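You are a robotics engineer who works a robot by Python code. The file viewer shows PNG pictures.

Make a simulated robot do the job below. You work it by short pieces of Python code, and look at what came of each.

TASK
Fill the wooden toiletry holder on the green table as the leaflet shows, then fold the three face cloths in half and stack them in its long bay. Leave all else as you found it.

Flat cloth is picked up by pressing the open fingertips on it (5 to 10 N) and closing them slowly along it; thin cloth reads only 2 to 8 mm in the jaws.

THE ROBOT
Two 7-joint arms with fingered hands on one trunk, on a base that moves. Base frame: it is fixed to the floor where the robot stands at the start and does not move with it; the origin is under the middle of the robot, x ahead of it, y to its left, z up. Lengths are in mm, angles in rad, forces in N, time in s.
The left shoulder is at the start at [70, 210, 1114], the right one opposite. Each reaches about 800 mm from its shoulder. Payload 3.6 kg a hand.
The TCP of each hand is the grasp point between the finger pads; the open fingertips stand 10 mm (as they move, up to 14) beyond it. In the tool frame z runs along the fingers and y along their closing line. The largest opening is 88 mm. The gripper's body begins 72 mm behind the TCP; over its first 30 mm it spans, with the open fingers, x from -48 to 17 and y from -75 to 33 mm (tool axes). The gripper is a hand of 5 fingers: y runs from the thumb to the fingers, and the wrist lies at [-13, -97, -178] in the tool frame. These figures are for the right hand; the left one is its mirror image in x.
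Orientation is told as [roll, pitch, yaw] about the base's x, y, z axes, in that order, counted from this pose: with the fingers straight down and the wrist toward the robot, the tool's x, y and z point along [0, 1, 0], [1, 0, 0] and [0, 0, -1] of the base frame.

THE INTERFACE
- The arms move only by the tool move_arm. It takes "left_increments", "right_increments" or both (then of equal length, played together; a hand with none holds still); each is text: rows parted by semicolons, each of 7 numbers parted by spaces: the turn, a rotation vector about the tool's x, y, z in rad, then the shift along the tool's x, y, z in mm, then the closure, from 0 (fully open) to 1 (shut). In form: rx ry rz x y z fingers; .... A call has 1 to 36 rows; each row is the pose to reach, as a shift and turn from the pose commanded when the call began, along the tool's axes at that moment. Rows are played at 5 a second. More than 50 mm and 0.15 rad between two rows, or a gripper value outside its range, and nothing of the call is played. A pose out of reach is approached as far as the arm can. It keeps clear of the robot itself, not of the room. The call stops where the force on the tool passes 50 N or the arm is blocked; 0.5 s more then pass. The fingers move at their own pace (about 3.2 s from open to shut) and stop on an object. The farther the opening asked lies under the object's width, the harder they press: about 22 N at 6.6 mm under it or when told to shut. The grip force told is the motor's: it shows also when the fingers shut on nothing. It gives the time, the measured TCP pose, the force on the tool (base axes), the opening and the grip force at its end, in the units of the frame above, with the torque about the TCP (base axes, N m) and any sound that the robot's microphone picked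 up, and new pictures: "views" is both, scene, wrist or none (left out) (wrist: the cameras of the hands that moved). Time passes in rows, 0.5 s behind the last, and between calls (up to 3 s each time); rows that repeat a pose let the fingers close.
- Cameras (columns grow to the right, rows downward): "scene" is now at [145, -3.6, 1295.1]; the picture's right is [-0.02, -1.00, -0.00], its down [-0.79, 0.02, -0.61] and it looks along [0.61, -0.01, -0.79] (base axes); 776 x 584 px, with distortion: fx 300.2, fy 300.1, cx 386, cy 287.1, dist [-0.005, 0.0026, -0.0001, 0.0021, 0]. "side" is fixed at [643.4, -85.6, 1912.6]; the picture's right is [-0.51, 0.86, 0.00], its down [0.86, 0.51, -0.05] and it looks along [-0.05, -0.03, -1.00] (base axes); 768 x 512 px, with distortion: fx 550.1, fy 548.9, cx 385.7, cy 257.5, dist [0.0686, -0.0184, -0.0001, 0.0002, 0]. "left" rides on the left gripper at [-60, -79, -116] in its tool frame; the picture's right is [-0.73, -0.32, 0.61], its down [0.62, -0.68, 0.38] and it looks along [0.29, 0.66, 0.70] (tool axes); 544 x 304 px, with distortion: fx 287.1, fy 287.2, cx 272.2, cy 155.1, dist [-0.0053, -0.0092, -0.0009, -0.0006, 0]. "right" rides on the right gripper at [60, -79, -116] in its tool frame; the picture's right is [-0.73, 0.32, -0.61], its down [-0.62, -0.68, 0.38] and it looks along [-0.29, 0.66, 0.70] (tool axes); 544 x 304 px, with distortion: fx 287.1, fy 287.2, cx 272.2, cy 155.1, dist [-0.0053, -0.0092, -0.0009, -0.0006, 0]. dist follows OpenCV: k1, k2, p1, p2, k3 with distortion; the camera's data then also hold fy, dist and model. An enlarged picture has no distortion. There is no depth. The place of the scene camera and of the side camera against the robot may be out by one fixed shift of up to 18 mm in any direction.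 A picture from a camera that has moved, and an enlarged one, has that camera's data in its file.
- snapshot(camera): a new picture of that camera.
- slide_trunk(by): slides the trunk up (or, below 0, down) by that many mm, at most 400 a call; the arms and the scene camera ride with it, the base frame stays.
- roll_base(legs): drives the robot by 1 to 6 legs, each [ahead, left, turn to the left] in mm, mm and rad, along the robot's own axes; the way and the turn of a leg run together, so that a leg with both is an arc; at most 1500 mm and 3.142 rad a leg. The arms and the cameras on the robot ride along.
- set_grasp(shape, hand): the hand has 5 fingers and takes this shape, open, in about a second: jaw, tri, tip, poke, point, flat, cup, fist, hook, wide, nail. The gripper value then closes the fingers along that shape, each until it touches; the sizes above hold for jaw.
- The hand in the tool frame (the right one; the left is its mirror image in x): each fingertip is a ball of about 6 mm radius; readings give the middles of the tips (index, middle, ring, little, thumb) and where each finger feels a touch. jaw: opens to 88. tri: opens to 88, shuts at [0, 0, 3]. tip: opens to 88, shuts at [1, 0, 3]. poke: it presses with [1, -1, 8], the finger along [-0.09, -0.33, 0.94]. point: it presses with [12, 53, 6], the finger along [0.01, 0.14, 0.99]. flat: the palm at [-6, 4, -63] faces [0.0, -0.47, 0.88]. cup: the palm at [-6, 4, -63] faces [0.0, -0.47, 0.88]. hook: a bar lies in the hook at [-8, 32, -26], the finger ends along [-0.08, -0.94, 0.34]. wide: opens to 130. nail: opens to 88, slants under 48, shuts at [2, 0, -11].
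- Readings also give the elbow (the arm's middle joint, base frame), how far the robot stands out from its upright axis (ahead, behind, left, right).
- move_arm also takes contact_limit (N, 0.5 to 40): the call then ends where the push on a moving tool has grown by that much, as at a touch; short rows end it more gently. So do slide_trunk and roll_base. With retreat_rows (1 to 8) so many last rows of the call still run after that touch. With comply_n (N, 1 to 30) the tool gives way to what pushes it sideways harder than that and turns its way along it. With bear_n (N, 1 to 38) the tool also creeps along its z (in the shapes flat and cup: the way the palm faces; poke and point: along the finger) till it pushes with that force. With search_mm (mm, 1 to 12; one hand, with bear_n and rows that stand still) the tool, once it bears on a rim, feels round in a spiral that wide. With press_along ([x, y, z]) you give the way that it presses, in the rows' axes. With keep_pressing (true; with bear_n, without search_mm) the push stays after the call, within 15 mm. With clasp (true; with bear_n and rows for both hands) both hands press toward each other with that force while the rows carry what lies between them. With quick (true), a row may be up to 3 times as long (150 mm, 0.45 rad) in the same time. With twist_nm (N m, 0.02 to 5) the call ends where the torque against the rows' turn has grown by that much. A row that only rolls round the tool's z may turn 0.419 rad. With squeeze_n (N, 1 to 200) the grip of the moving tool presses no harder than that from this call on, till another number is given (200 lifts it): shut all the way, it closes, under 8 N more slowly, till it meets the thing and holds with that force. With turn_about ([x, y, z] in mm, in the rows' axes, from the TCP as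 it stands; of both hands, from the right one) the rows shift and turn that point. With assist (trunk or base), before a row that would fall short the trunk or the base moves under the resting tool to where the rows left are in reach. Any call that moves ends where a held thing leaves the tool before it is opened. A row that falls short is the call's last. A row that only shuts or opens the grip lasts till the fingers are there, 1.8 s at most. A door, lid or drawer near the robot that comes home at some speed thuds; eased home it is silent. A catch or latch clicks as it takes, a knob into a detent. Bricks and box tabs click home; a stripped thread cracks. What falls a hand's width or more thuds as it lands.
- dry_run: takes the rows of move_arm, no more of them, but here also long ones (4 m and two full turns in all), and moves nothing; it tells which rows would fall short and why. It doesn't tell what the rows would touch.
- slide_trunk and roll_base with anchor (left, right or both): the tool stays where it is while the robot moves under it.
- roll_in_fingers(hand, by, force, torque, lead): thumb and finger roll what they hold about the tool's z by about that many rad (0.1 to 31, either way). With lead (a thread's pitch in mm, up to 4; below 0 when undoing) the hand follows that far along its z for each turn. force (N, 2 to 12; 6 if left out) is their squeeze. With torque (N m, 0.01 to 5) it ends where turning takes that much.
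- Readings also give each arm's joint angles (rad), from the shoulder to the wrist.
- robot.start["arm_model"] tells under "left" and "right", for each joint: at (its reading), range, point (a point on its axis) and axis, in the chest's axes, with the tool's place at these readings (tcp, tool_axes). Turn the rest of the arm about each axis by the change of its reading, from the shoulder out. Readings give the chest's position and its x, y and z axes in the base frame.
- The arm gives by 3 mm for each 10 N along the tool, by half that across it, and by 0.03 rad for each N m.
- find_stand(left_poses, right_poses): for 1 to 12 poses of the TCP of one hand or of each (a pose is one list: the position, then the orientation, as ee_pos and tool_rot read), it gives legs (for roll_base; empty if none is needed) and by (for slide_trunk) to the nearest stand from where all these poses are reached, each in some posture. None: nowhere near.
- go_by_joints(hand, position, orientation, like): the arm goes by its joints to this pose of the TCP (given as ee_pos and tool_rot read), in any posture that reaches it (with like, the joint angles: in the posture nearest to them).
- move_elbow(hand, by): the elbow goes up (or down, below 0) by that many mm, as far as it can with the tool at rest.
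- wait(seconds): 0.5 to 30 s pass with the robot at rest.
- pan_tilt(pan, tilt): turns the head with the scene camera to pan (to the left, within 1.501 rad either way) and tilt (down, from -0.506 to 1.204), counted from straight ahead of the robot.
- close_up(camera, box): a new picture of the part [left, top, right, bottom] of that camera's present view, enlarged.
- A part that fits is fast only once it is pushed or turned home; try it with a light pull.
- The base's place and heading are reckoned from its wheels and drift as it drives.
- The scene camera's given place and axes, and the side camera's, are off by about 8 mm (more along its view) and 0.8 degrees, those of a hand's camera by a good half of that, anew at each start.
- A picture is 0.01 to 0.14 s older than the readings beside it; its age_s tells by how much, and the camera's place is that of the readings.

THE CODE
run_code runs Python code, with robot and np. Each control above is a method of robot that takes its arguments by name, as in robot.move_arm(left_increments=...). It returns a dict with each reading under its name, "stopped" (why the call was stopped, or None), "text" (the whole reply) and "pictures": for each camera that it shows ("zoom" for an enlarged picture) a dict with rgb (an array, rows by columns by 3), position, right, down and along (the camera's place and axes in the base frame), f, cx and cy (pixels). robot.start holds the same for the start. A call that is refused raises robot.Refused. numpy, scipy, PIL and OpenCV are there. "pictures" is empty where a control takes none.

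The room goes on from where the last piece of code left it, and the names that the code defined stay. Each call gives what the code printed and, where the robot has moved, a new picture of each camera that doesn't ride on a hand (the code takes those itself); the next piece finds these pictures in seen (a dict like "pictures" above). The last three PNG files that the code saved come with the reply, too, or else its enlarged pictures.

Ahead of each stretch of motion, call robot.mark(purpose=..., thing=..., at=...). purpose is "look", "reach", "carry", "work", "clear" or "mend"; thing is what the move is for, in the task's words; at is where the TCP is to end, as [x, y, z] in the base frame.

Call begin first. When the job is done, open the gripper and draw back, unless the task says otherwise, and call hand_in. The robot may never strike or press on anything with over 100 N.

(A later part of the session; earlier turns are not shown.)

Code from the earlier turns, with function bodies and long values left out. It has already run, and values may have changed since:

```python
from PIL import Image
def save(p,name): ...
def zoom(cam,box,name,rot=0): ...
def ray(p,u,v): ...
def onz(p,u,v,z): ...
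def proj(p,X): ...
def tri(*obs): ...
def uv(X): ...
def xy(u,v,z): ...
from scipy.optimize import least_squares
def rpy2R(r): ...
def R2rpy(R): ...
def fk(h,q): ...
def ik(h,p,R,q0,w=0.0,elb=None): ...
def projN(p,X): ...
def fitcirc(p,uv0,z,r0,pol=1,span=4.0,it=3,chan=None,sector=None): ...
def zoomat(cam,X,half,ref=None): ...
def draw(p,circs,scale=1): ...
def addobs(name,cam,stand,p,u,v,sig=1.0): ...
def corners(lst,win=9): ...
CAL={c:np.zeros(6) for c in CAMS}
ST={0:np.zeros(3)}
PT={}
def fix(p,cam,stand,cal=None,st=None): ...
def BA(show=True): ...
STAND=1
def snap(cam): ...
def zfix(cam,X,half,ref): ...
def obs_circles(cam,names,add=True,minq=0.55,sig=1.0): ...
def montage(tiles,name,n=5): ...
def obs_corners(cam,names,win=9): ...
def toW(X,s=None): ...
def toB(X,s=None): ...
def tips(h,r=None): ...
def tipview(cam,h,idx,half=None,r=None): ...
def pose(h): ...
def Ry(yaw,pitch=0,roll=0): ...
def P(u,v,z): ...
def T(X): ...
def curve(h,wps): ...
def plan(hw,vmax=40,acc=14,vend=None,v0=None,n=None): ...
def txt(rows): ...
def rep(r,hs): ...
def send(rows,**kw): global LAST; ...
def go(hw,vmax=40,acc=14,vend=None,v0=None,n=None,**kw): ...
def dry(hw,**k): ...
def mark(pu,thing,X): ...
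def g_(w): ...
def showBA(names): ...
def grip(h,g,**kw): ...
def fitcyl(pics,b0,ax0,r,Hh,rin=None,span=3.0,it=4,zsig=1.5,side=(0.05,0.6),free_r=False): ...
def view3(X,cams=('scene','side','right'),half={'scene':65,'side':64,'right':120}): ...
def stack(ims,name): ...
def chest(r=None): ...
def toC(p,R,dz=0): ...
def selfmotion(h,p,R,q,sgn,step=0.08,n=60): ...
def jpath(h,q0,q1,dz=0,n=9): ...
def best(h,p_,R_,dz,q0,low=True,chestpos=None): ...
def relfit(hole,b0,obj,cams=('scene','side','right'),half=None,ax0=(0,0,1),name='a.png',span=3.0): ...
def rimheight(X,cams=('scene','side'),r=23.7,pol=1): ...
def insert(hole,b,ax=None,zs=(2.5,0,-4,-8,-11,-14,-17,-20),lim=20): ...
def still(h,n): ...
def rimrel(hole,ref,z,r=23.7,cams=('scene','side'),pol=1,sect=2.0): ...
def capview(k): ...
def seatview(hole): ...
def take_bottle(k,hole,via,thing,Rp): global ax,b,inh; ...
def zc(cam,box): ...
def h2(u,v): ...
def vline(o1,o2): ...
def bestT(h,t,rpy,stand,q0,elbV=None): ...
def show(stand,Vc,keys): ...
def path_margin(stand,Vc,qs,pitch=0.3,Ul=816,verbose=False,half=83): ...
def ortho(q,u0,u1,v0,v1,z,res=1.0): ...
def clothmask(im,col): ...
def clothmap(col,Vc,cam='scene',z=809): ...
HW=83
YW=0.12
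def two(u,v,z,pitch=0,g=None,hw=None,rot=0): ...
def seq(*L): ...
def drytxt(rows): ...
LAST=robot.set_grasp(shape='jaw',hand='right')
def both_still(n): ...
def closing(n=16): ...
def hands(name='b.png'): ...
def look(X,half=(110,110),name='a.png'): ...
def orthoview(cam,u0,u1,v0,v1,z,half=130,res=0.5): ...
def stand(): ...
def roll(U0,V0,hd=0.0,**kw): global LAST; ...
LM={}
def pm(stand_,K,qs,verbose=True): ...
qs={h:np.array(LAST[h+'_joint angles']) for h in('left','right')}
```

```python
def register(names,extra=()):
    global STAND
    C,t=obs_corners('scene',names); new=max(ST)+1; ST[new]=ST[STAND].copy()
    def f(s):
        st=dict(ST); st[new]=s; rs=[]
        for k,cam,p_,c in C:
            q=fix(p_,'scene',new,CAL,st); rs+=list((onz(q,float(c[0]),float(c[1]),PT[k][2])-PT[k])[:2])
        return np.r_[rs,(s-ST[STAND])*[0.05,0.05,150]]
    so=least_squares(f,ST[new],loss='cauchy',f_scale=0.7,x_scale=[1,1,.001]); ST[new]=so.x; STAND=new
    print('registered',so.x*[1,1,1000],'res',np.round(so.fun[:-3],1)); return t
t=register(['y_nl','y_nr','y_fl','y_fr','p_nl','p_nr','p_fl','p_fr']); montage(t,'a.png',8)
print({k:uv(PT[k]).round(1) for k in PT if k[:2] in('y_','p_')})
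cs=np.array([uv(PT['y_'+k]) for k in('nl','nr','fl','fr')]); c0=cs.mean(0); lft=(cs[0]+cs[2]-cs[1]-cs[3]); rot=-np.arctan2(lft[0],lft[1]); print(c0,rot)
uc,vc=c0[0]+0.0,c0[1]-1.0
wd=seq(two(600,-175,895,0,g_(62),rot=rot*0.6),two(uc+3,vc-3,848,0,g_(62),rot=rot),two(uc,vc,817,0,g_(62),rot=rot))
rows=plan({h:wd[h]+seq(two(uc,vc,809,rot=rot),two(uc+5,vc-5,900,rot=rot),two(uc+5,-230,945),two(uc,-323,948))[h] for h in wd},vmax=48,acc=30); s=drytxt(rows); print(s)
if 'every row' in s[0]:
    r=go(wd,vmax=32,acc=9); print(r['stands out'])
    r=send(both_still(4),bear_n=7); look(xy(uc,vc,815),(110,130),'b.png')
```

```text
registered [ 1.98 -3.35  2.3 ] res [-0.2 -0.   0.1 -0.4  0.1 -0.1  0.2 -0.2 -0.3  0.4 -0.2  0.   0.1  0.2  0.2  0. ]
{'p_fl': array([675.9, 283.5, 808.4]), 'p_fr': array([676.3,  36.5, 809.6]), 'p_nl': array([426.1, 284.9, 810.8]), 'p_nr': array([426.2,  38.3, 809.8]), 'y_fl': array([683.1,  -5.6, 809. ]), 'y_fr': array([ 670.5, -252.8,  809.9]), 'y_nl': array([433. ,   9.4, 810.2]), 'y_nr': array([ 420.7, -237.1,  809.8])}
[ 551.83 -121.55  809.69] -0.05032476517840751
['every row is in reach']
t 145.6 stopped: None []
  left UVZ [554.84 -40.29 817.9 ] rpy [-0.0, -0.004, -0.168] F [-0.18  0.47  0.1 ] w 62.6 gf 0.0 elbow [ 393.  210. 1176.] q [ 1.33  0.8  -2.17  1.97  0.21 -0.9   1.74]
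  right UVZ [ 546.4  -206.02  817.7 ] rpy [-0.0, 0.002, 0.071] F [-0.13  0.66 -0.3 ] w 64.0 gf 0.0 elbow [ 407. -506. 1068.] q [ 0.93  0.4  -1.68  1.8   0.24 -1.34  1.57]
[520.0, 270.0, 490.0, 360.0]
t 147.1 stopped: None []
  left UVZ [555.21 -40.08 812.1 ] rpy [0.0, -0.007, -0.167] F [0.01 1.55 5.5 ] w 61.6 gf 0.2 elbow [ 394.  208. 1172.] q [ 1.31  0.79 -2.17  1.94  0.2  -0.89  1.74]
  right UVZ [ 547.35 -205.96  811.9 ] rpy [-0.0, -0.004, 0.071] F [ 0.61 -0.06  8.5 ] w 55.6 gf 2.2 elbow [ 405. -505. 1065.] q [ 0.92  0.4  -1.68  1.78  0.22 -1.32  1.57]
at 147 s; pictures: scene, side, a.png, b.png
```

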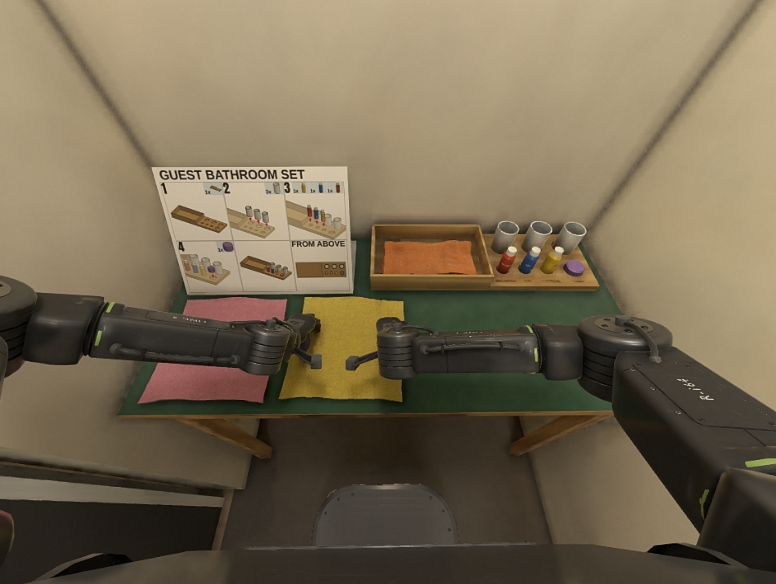

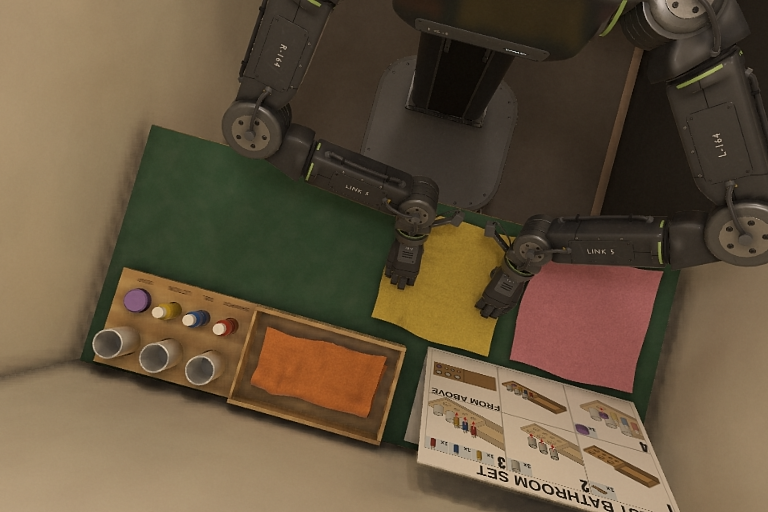

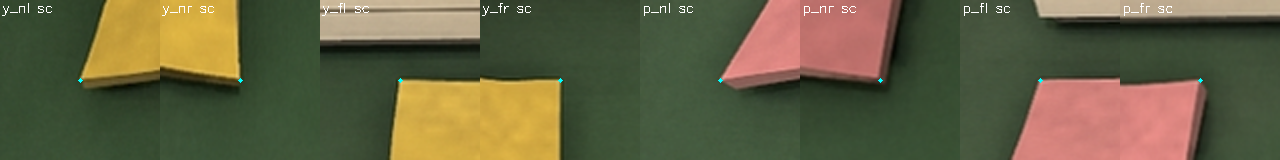

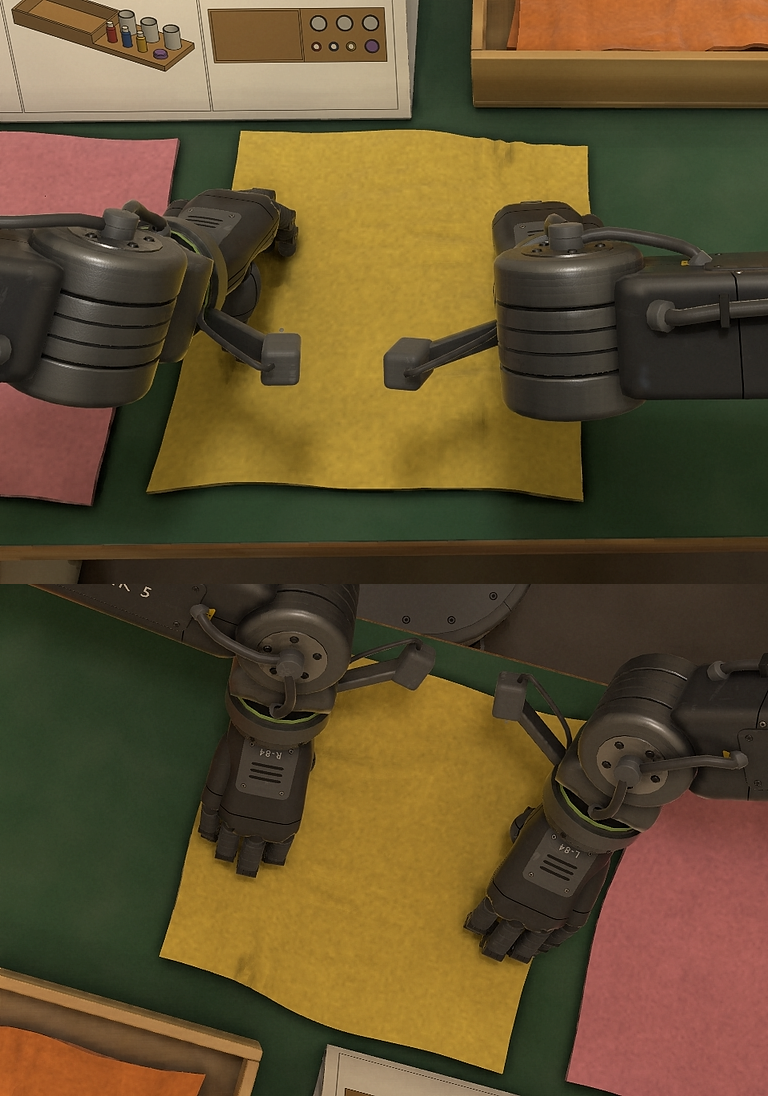

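```python
mark('work','yellow face cloth',pose('right')[0])
r=send(closing(9),bear_n=7); print(r['left_fingertips'],r['right_fingertips'])
hands(); Image.fromarray(np.hstack([orthoview(c,420,700,-275,25,809) for c in('scene','side')])).save('a.png')
```

```text
t 154.1 stopped: None []
  left UVZ [555.79 -41.38 811.4 ] rpy [-0.002, -0.009, -0.17] F [ 0.57 -0.57  9.7 ] w 8.8 gf 22.0 elbow [ 393.  207. 1170.] q [ 1.31  0.79 -2.16  1.94  0.19 -0.89  1.74]
  right UVZ [ 547.39 -204.32  811.6 ] rpy [0.002, -0.005, 0.074] F [0.82 3.72 7.5 ] w 9.8 gf 22.2 elbow [ 404. -505. 1064.] q [ 0.91  0.39 -1.68  1.78  0.22 -1.32  1.57]
[[-3.9, 10.9, 2.9], [9.0, 11.8, 2.8], [23.1, 5.7, 0.8], [37.0, 6.8, -9.9], [-0.6, -2.5, 0.7]] [[2.7, 12.3, 2.3], [-10.4, 10.7, 2.7], [-22.7, 6.3, -0.2], [-35.4, 8.1, -10.1], [-0.1, -3.3, -0.9]]
at 154 s; pictures: scene, side, b.png, a.png
```

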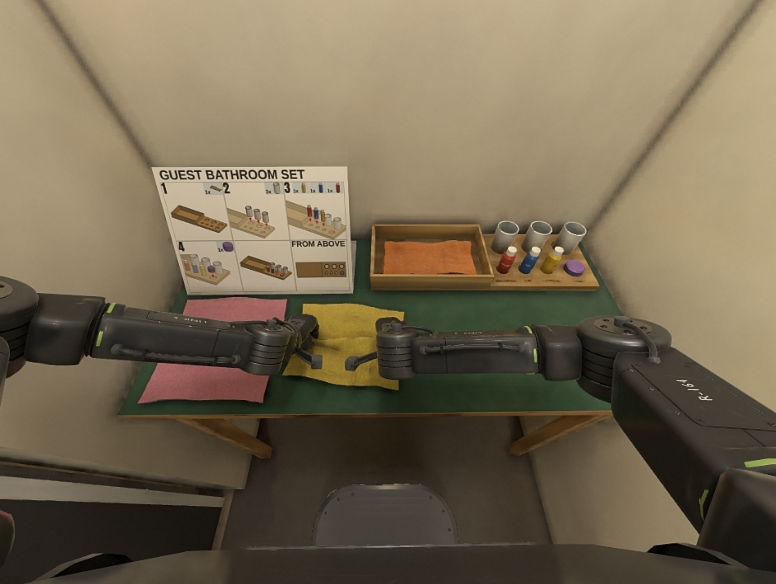

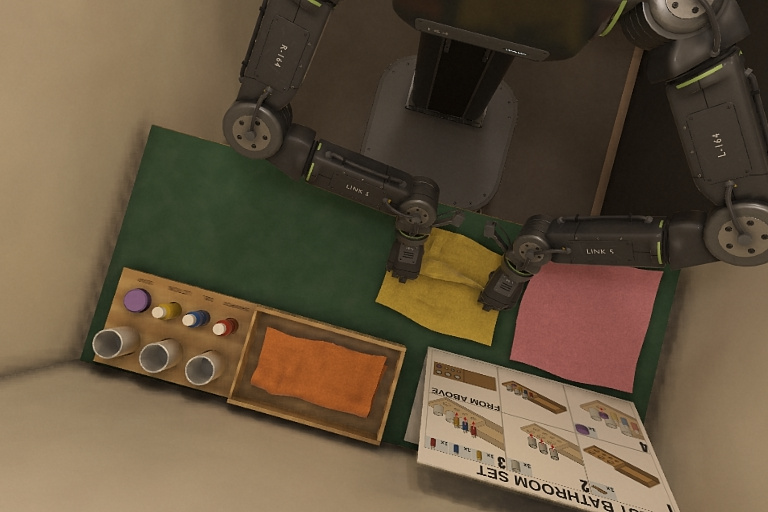

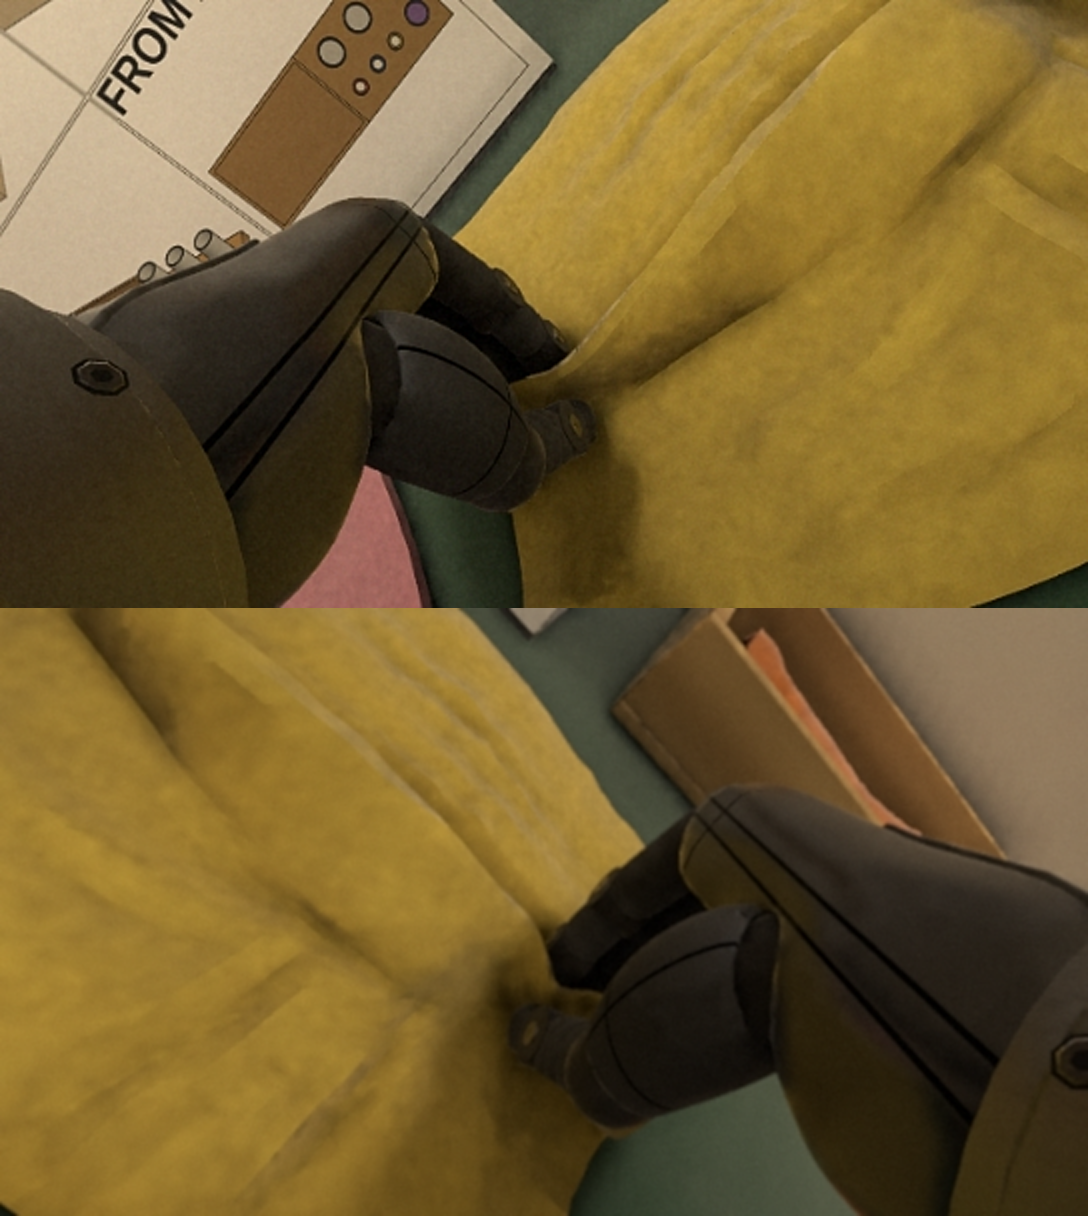

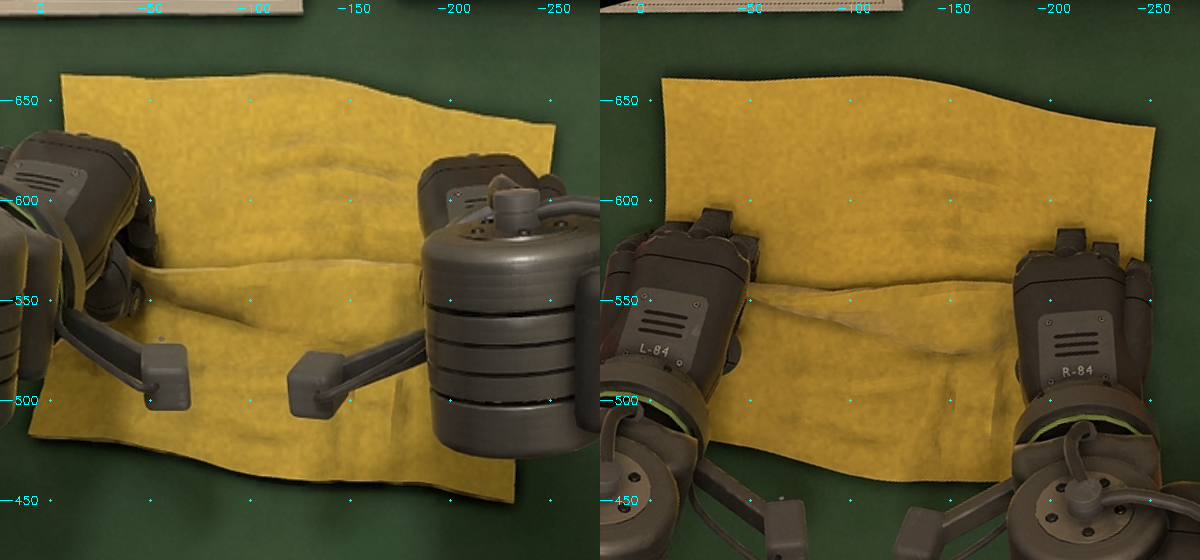

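```python
r=go(seq(two(uc+2,vc,848,rot=rot,hw=82),two(uc+5,vc-8,905,rot=rot,hw=82),two(uc+6,-190,945,rot=rot*0.5,hw=82),two(uc+4,-323,950,hw=82)),vmax=24,acc=7)
hands(); look(xy(uc,-323,880),(110,130))
```

```text
t 158.6 stopped: None []
  left UVZ [ 556.22 -240.31  945.6 ] rpy [0.002, 0.003, -0.119] F [ 0.25  0.14 -0.1 ] w 5.6 gf 21.4 elbow [ 478.   46. 1254.] q [ 1.63  0.21 -2.04  1.96  0.77 -1.26  1.9 ]
  right UVZ [ 555.32 -406.13  946.6 ] rpy [0.0, 0.005, 0.118] F [-0.53  0.35 -0.6 ] w 7.3 gf 22.3 elbow [ 336. -675. 1227.] q [ 1.51  1.1  -1.96  2.25  0.58 -1.03  1.39]
at 159 s; pictures: scene, side, b.png, a.png
```

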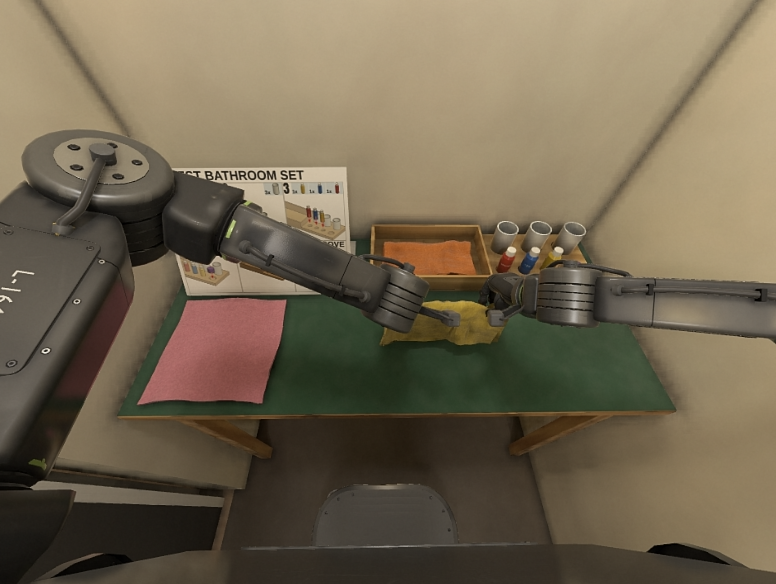

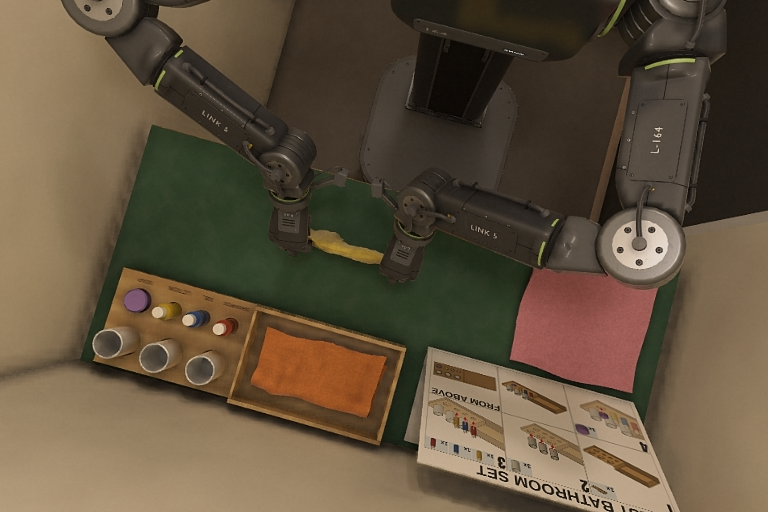

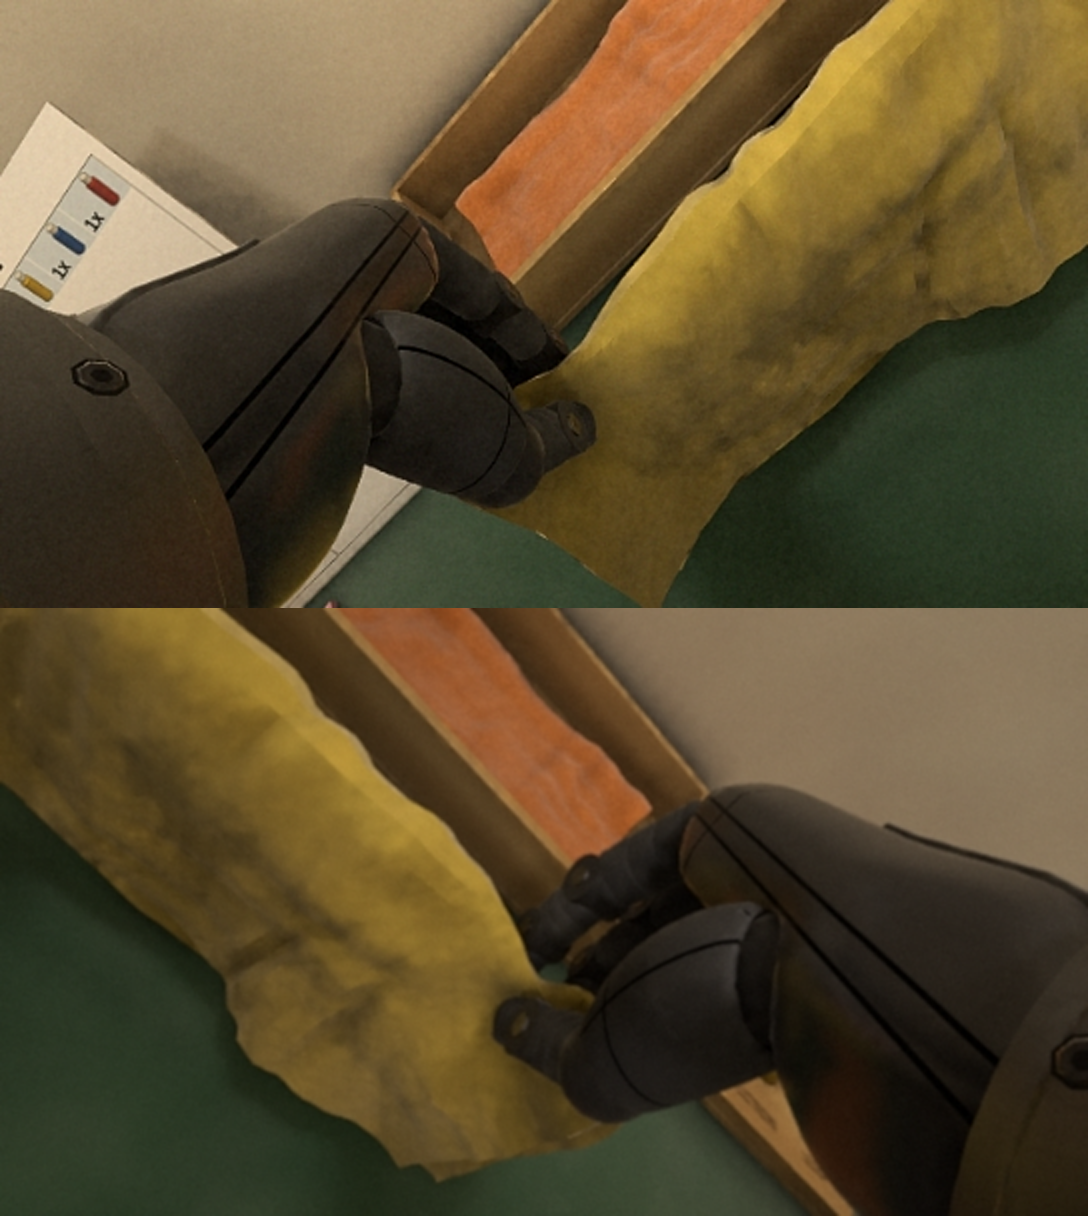

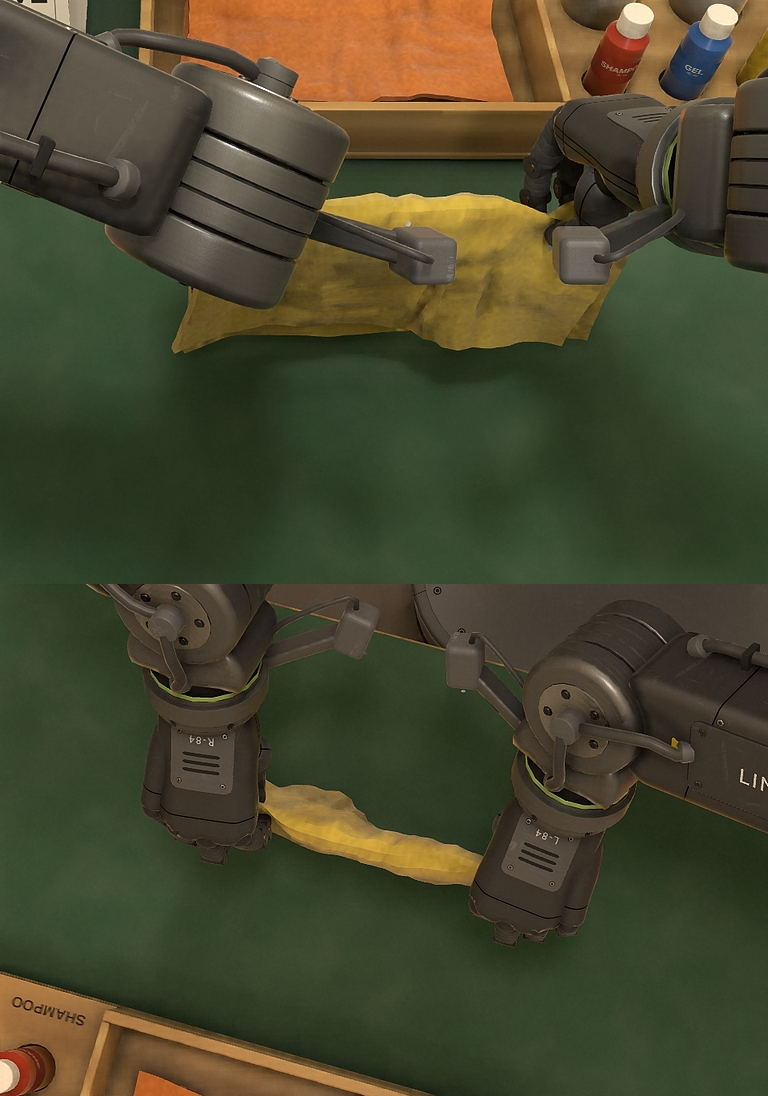

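```python
mark('carry','yellow face cloth',P(830,-323-82,850))
roll(230,-200)
t=register(['p_nl','p_nr','p_fl','p_fr']) if False else None
q=zfix('scene',xy(837,-615,895),65,snap('scene'))[1]; qs_=zfix('side',xy(837,-615,895),65,snap('side'))[1]
for k in('H2','H3'):
    a=fitcirc(q,projN(q,LM[k])[0],895.5,23.7,span=6); b_=fitcirc(qs_,projN(qs_,LM[k])[0],895.5,23.7,span=6); print(k,uv(b_[0]),b_[2],'scene-side',uv(a[0]-b_[0]),a[2])
wl=seq(two(725,-323,944,0.08,hw=82),two(775,-323,912,0.16,hw=82),two(818,-323,868,0.2,hw=82))
s=drytxt(plan({h:wl[h]+seq(two(832,-323,848,0.15))[h] for h in wl})); print(s)
if 'every row' in s[0]:
    r=go(wl,vmax=20,acc=8)
    Image.fromarray(np.vstack([orthoview(c,690,900,-480,-165,825,half=105,res=0.35) for c in('side','scene')])).save('a.png')
```

```text
t 160.9 stopped: None []
  left UVZ [ 685.78 -239.6   945.  ] rpy [0.002, 0.01, -0.119] F [-0.39  0.11 -0.5 ] w 5.6 gf 22.3 elbow [ 607.   48. 1254.] q [ 1.63  0.21 -2.04  1.95  0.77 -1.25  1.89]
  right UVZ [ 684.48 -406.14  945.3 ] rpy [0.002, 0.009, 0.118] F [-1.   0.9 -0.7] w 7.3 gf 22.2 elbow [ 464. -674. 1227.] q [ 1.51  1.1  -1.96  2.25  0.58 -1.03  1.38]
  stand [ 231.14 -202.37 1248.5     0.  ] [500.0, 270.0, 320.0, 540.0]
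H2 [ 839.24 -614.15  895.5 ] 1.0 scene-side [ 0.64 -1.97  0.  ] 0.4861111111111111
H3 [ 835.75 -701.95  895.5 ] 1.0 scene-side [ 1.31 -1.22  0.  ] 0.5833333333333334
['every row is in reach']
t 164.2 stopped: None []
  left UVZ [ 817.35 -241.41  868.5 ] rpy [-0.004, 0.197, -0.125] F [-0.24  0.27 -0.1 ] w 5.2 gf 22.5 elbow [ 604.   -5. 1193.] q [ 1.43  0.04 -2.02  1.1   1.18 -0.88  1.21]
  right UVZ [ 816.7  -404.81  868.8 ] rpy [0.0, 0.195, 0.12] F [-1.08 -0.53 -0.4 ] w 5.9 gf 22.2 elbow [ 554. -585. 1203.] q [ 1.43  0.68 -1.97  1.44  1.11 -0.76  0.92]
at 164 s; pictures: scene, side, a.png
```

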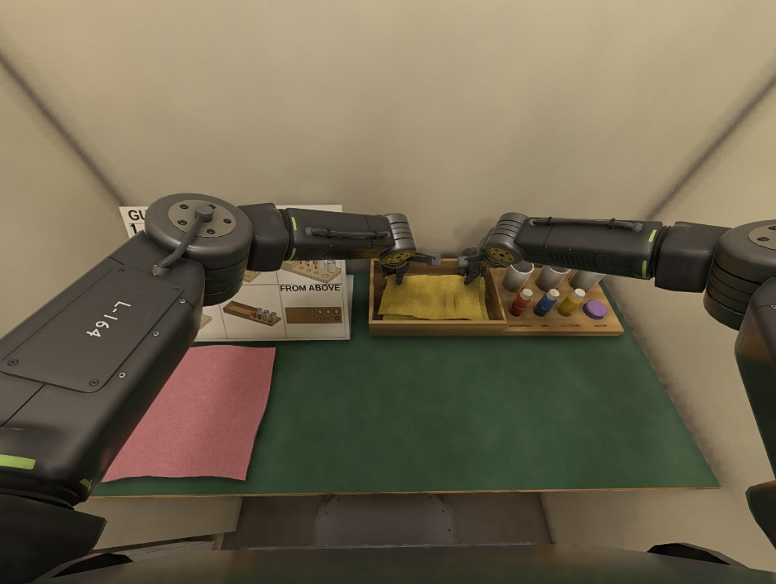

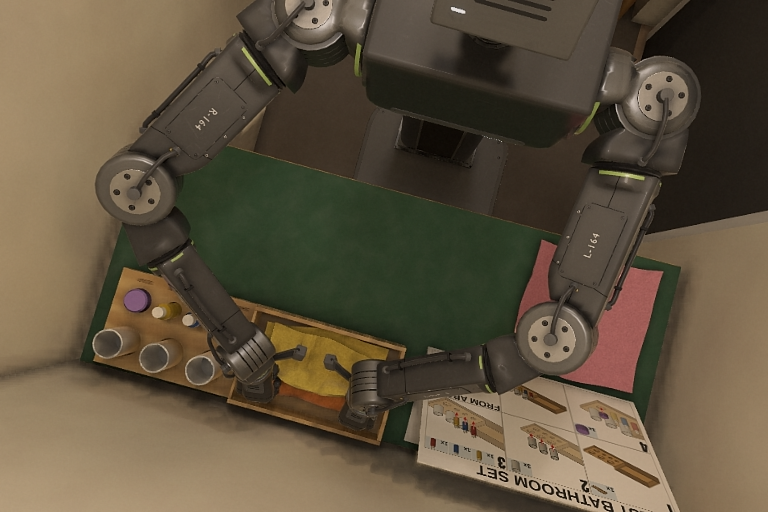

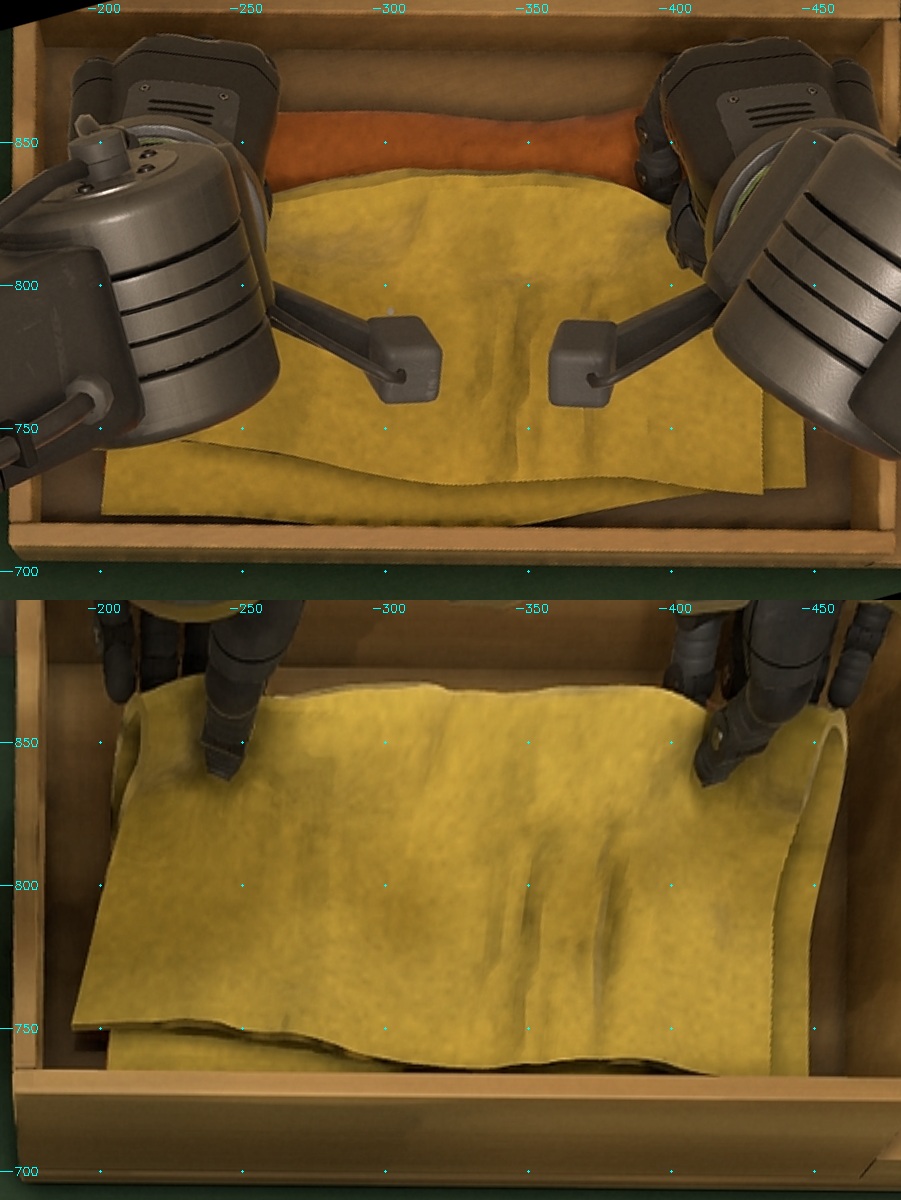

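```python
r=go(seq(two(831,-323,857,0.1,hw=82),two(838,-323,849,0.03,hw=82)),vmax=10,acc=6)
mark('clear','yellow face cloth',P(830,-323-HW,900))
r=send({h:np.array([[0,0,0,0,0,0,g_(22)]]) for h in('left','right')})
Image.fromarray(np.vstack([orthoview(c,690,900,-480,-165,828,half=105,res=0.35) for c in('side','scene')])).save('a.png'); hands()
```

```text
t 166.1 stopped: None []
  left UVZ [ 838.03 -240.84  849.1 ] rpy [0.007, 0.035, -0.114] F [-0.77  0.21  0.1 ] w 5.2 gf 21.3 elbow [ 601.  -10. 1178.] q [ 1.38  0.03 -2.07  1.08  0.92 -0.8   1.41]
  right UVZ [ 838.6  -405.09  849.2 ] rpy [0.0, 0.033, 0.12] F [-0.58  0.16 -0.2 ] w 3.8 gf 22.3 elbow [ 548. -584. 1181.] q [ 1.34  0.68 -1.93  1.4   0.82 -0.64  1.11]
t 167.2 stopped: None []
  left UVZ [ 838.03 -240.84  849.2 ] rpy [0.007, 0.037, -0.114] F [-0.81  0.43  0.2 ] w 24.1 gf 0.1 elbow [ 601.  -10. 1178.] q [ 1.38  0.03 -2.07  1.08  0.92 -0.81  1.41]
  right UVZ [ 838.57 -405.18  849.3 ] rpy [0.0, 0.033, 0.121] F [-0.43  0.33 -0.4 ] w 21.3 gf 0.1 elbow [ 548. -584. 1181.] q [ 1.34  0.68 -1.93  1.4   0.82 -0.64  1.11]
at 167 s; pictures: scene, side, a.png, b.png
```

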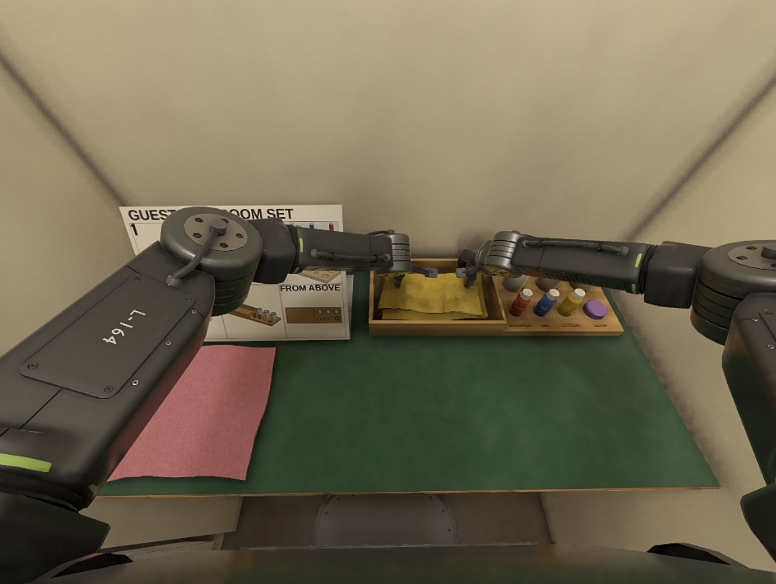

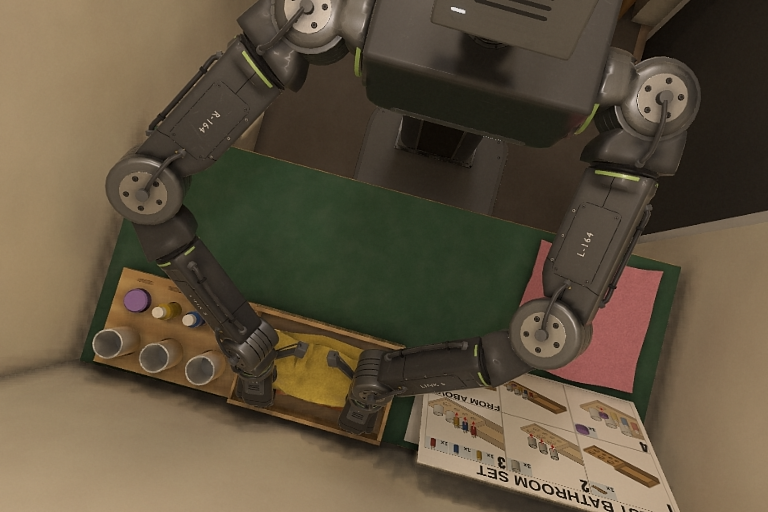

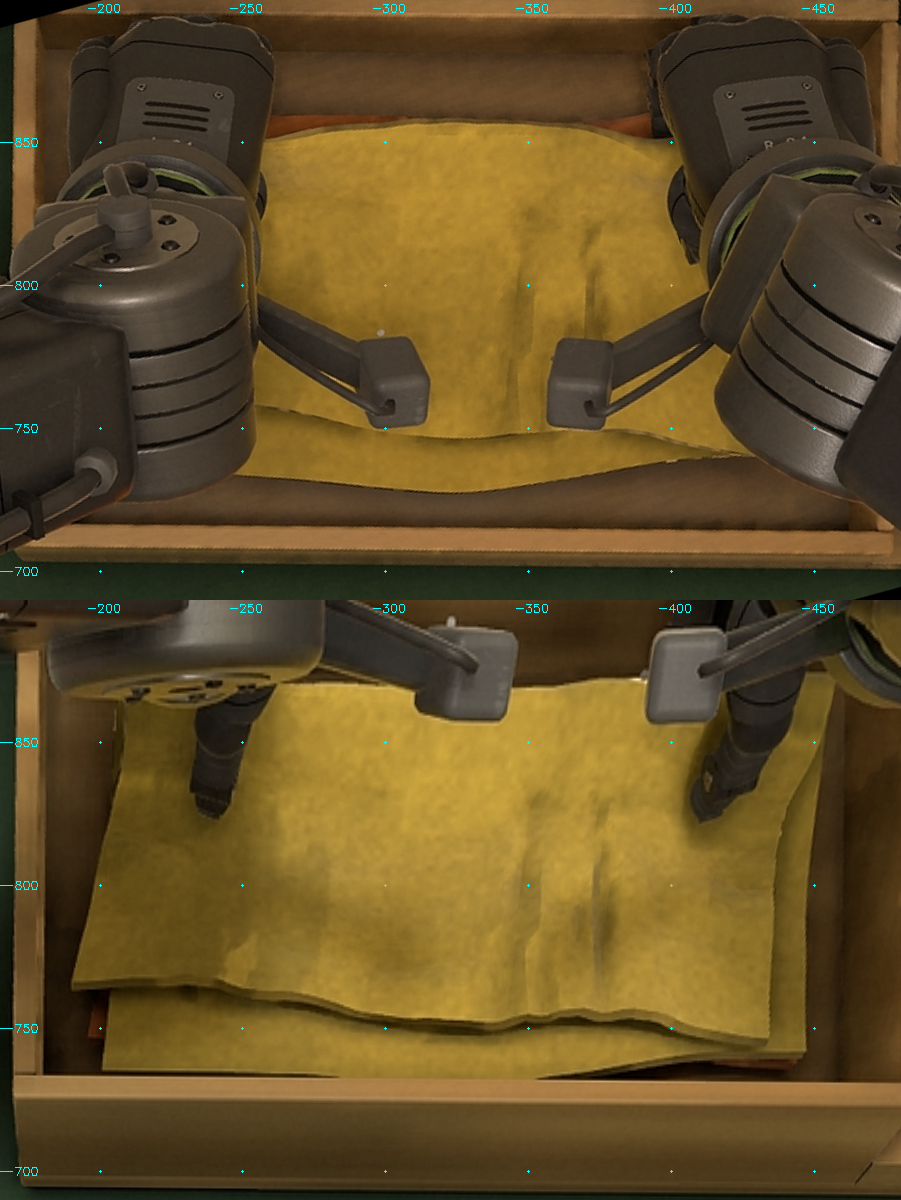

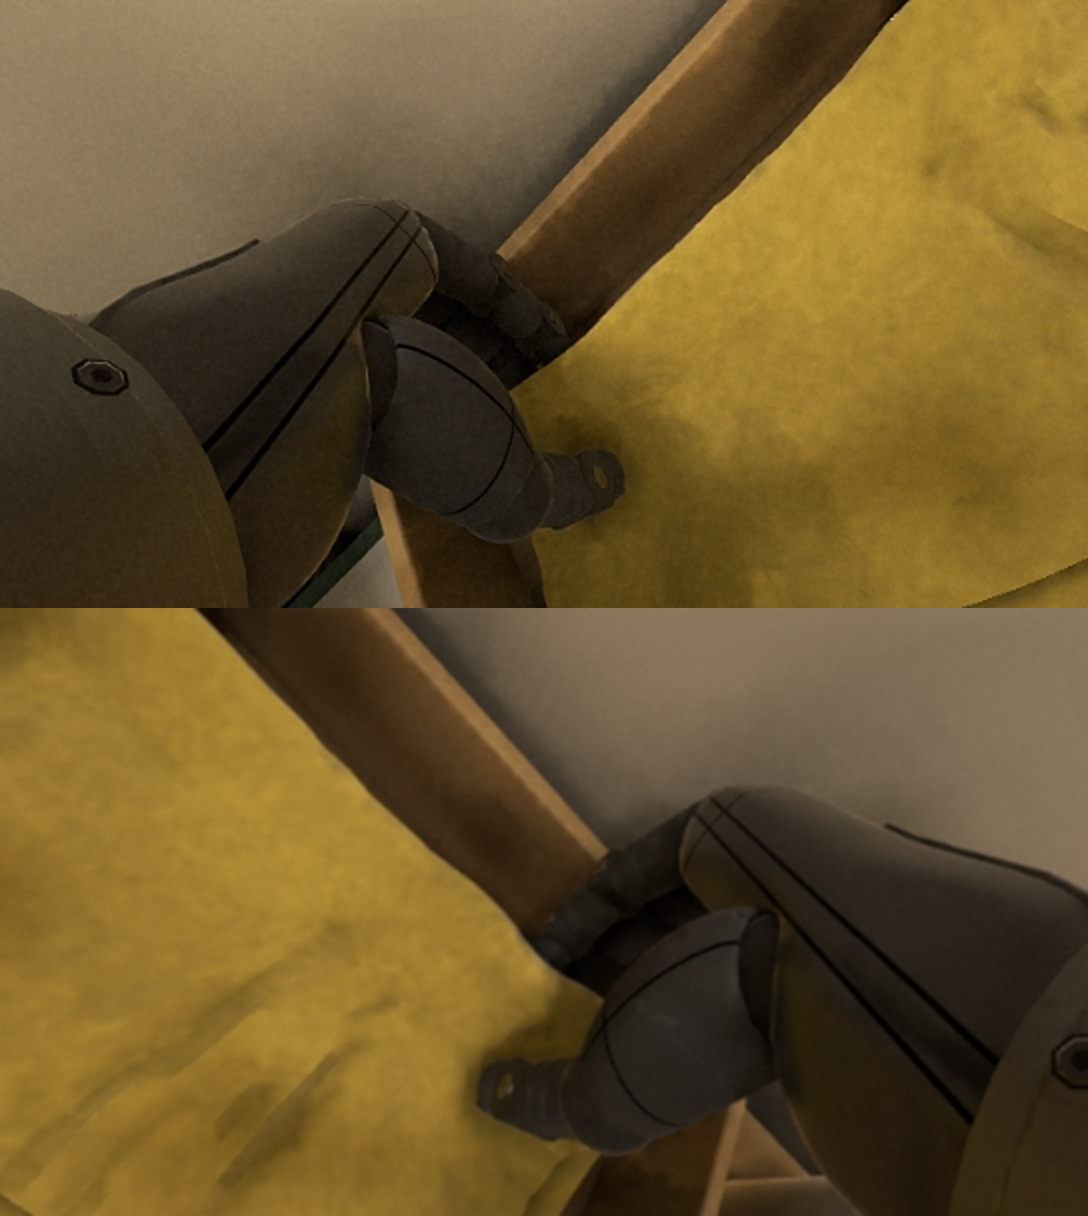

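```python
RL=Ry(-YW); RR=Ry(YW)
mark('mend','yellow face cloth',P(788,-243,842))
r=go({'left':[(P(835,-241,868),RL,g_(26)),(P(814,-238,868),RL,g_(30)),(P(808,-238,852),RL,g_(30))],
      'right':[(P(835,-407,868),RR,g_(26)),(P(825,-420,890),RR,g_(34)),(P(815,-430,905),RR,g_(40))]},vmax=16,acc=7)
def bayview(z=835,name='a.png'): Image.fromarray(np.vstack([orthoview(c,690,900,-480,-165,z,half=105,res=0.35) for c in('side','scene')])).save(name)
bayview(); Image.fromarray(draw(snap('left'),[],2)).save('b.png')
q=zc('scene',[365,262,440,327]); Image.fromarray(np.clip(q['rgb']*1.5,0,255).astype(np.uint8)).save('c.png')
```

```text
t 169.1 stopped: None []
  left UVZ [ 807.8  -237.67  852.1 ] rpy [0.0, -0.007, -0.121] F [0.5  0.69 1.  ] w 28.7 gf 0.0 elbow [ 602.   15. 1182.] q [ 1.4   0.11 -2.07  1.3   0.74 -0.89  1.6 ]
  right UVZ [ 814.85 -429.81  905.2 ] rpy [-0.004, 0.002, 0.12] F [-0.07  0.12 -0.5 ] w 39.2 gf 0.2 elbow [ 521. -628. 1213.] q [ 1.46  0.86 -1.94  1.66  0.8  -0.72  1.12]
at 169 s; pictures: scene, side, a.png, b.png, c.png
```

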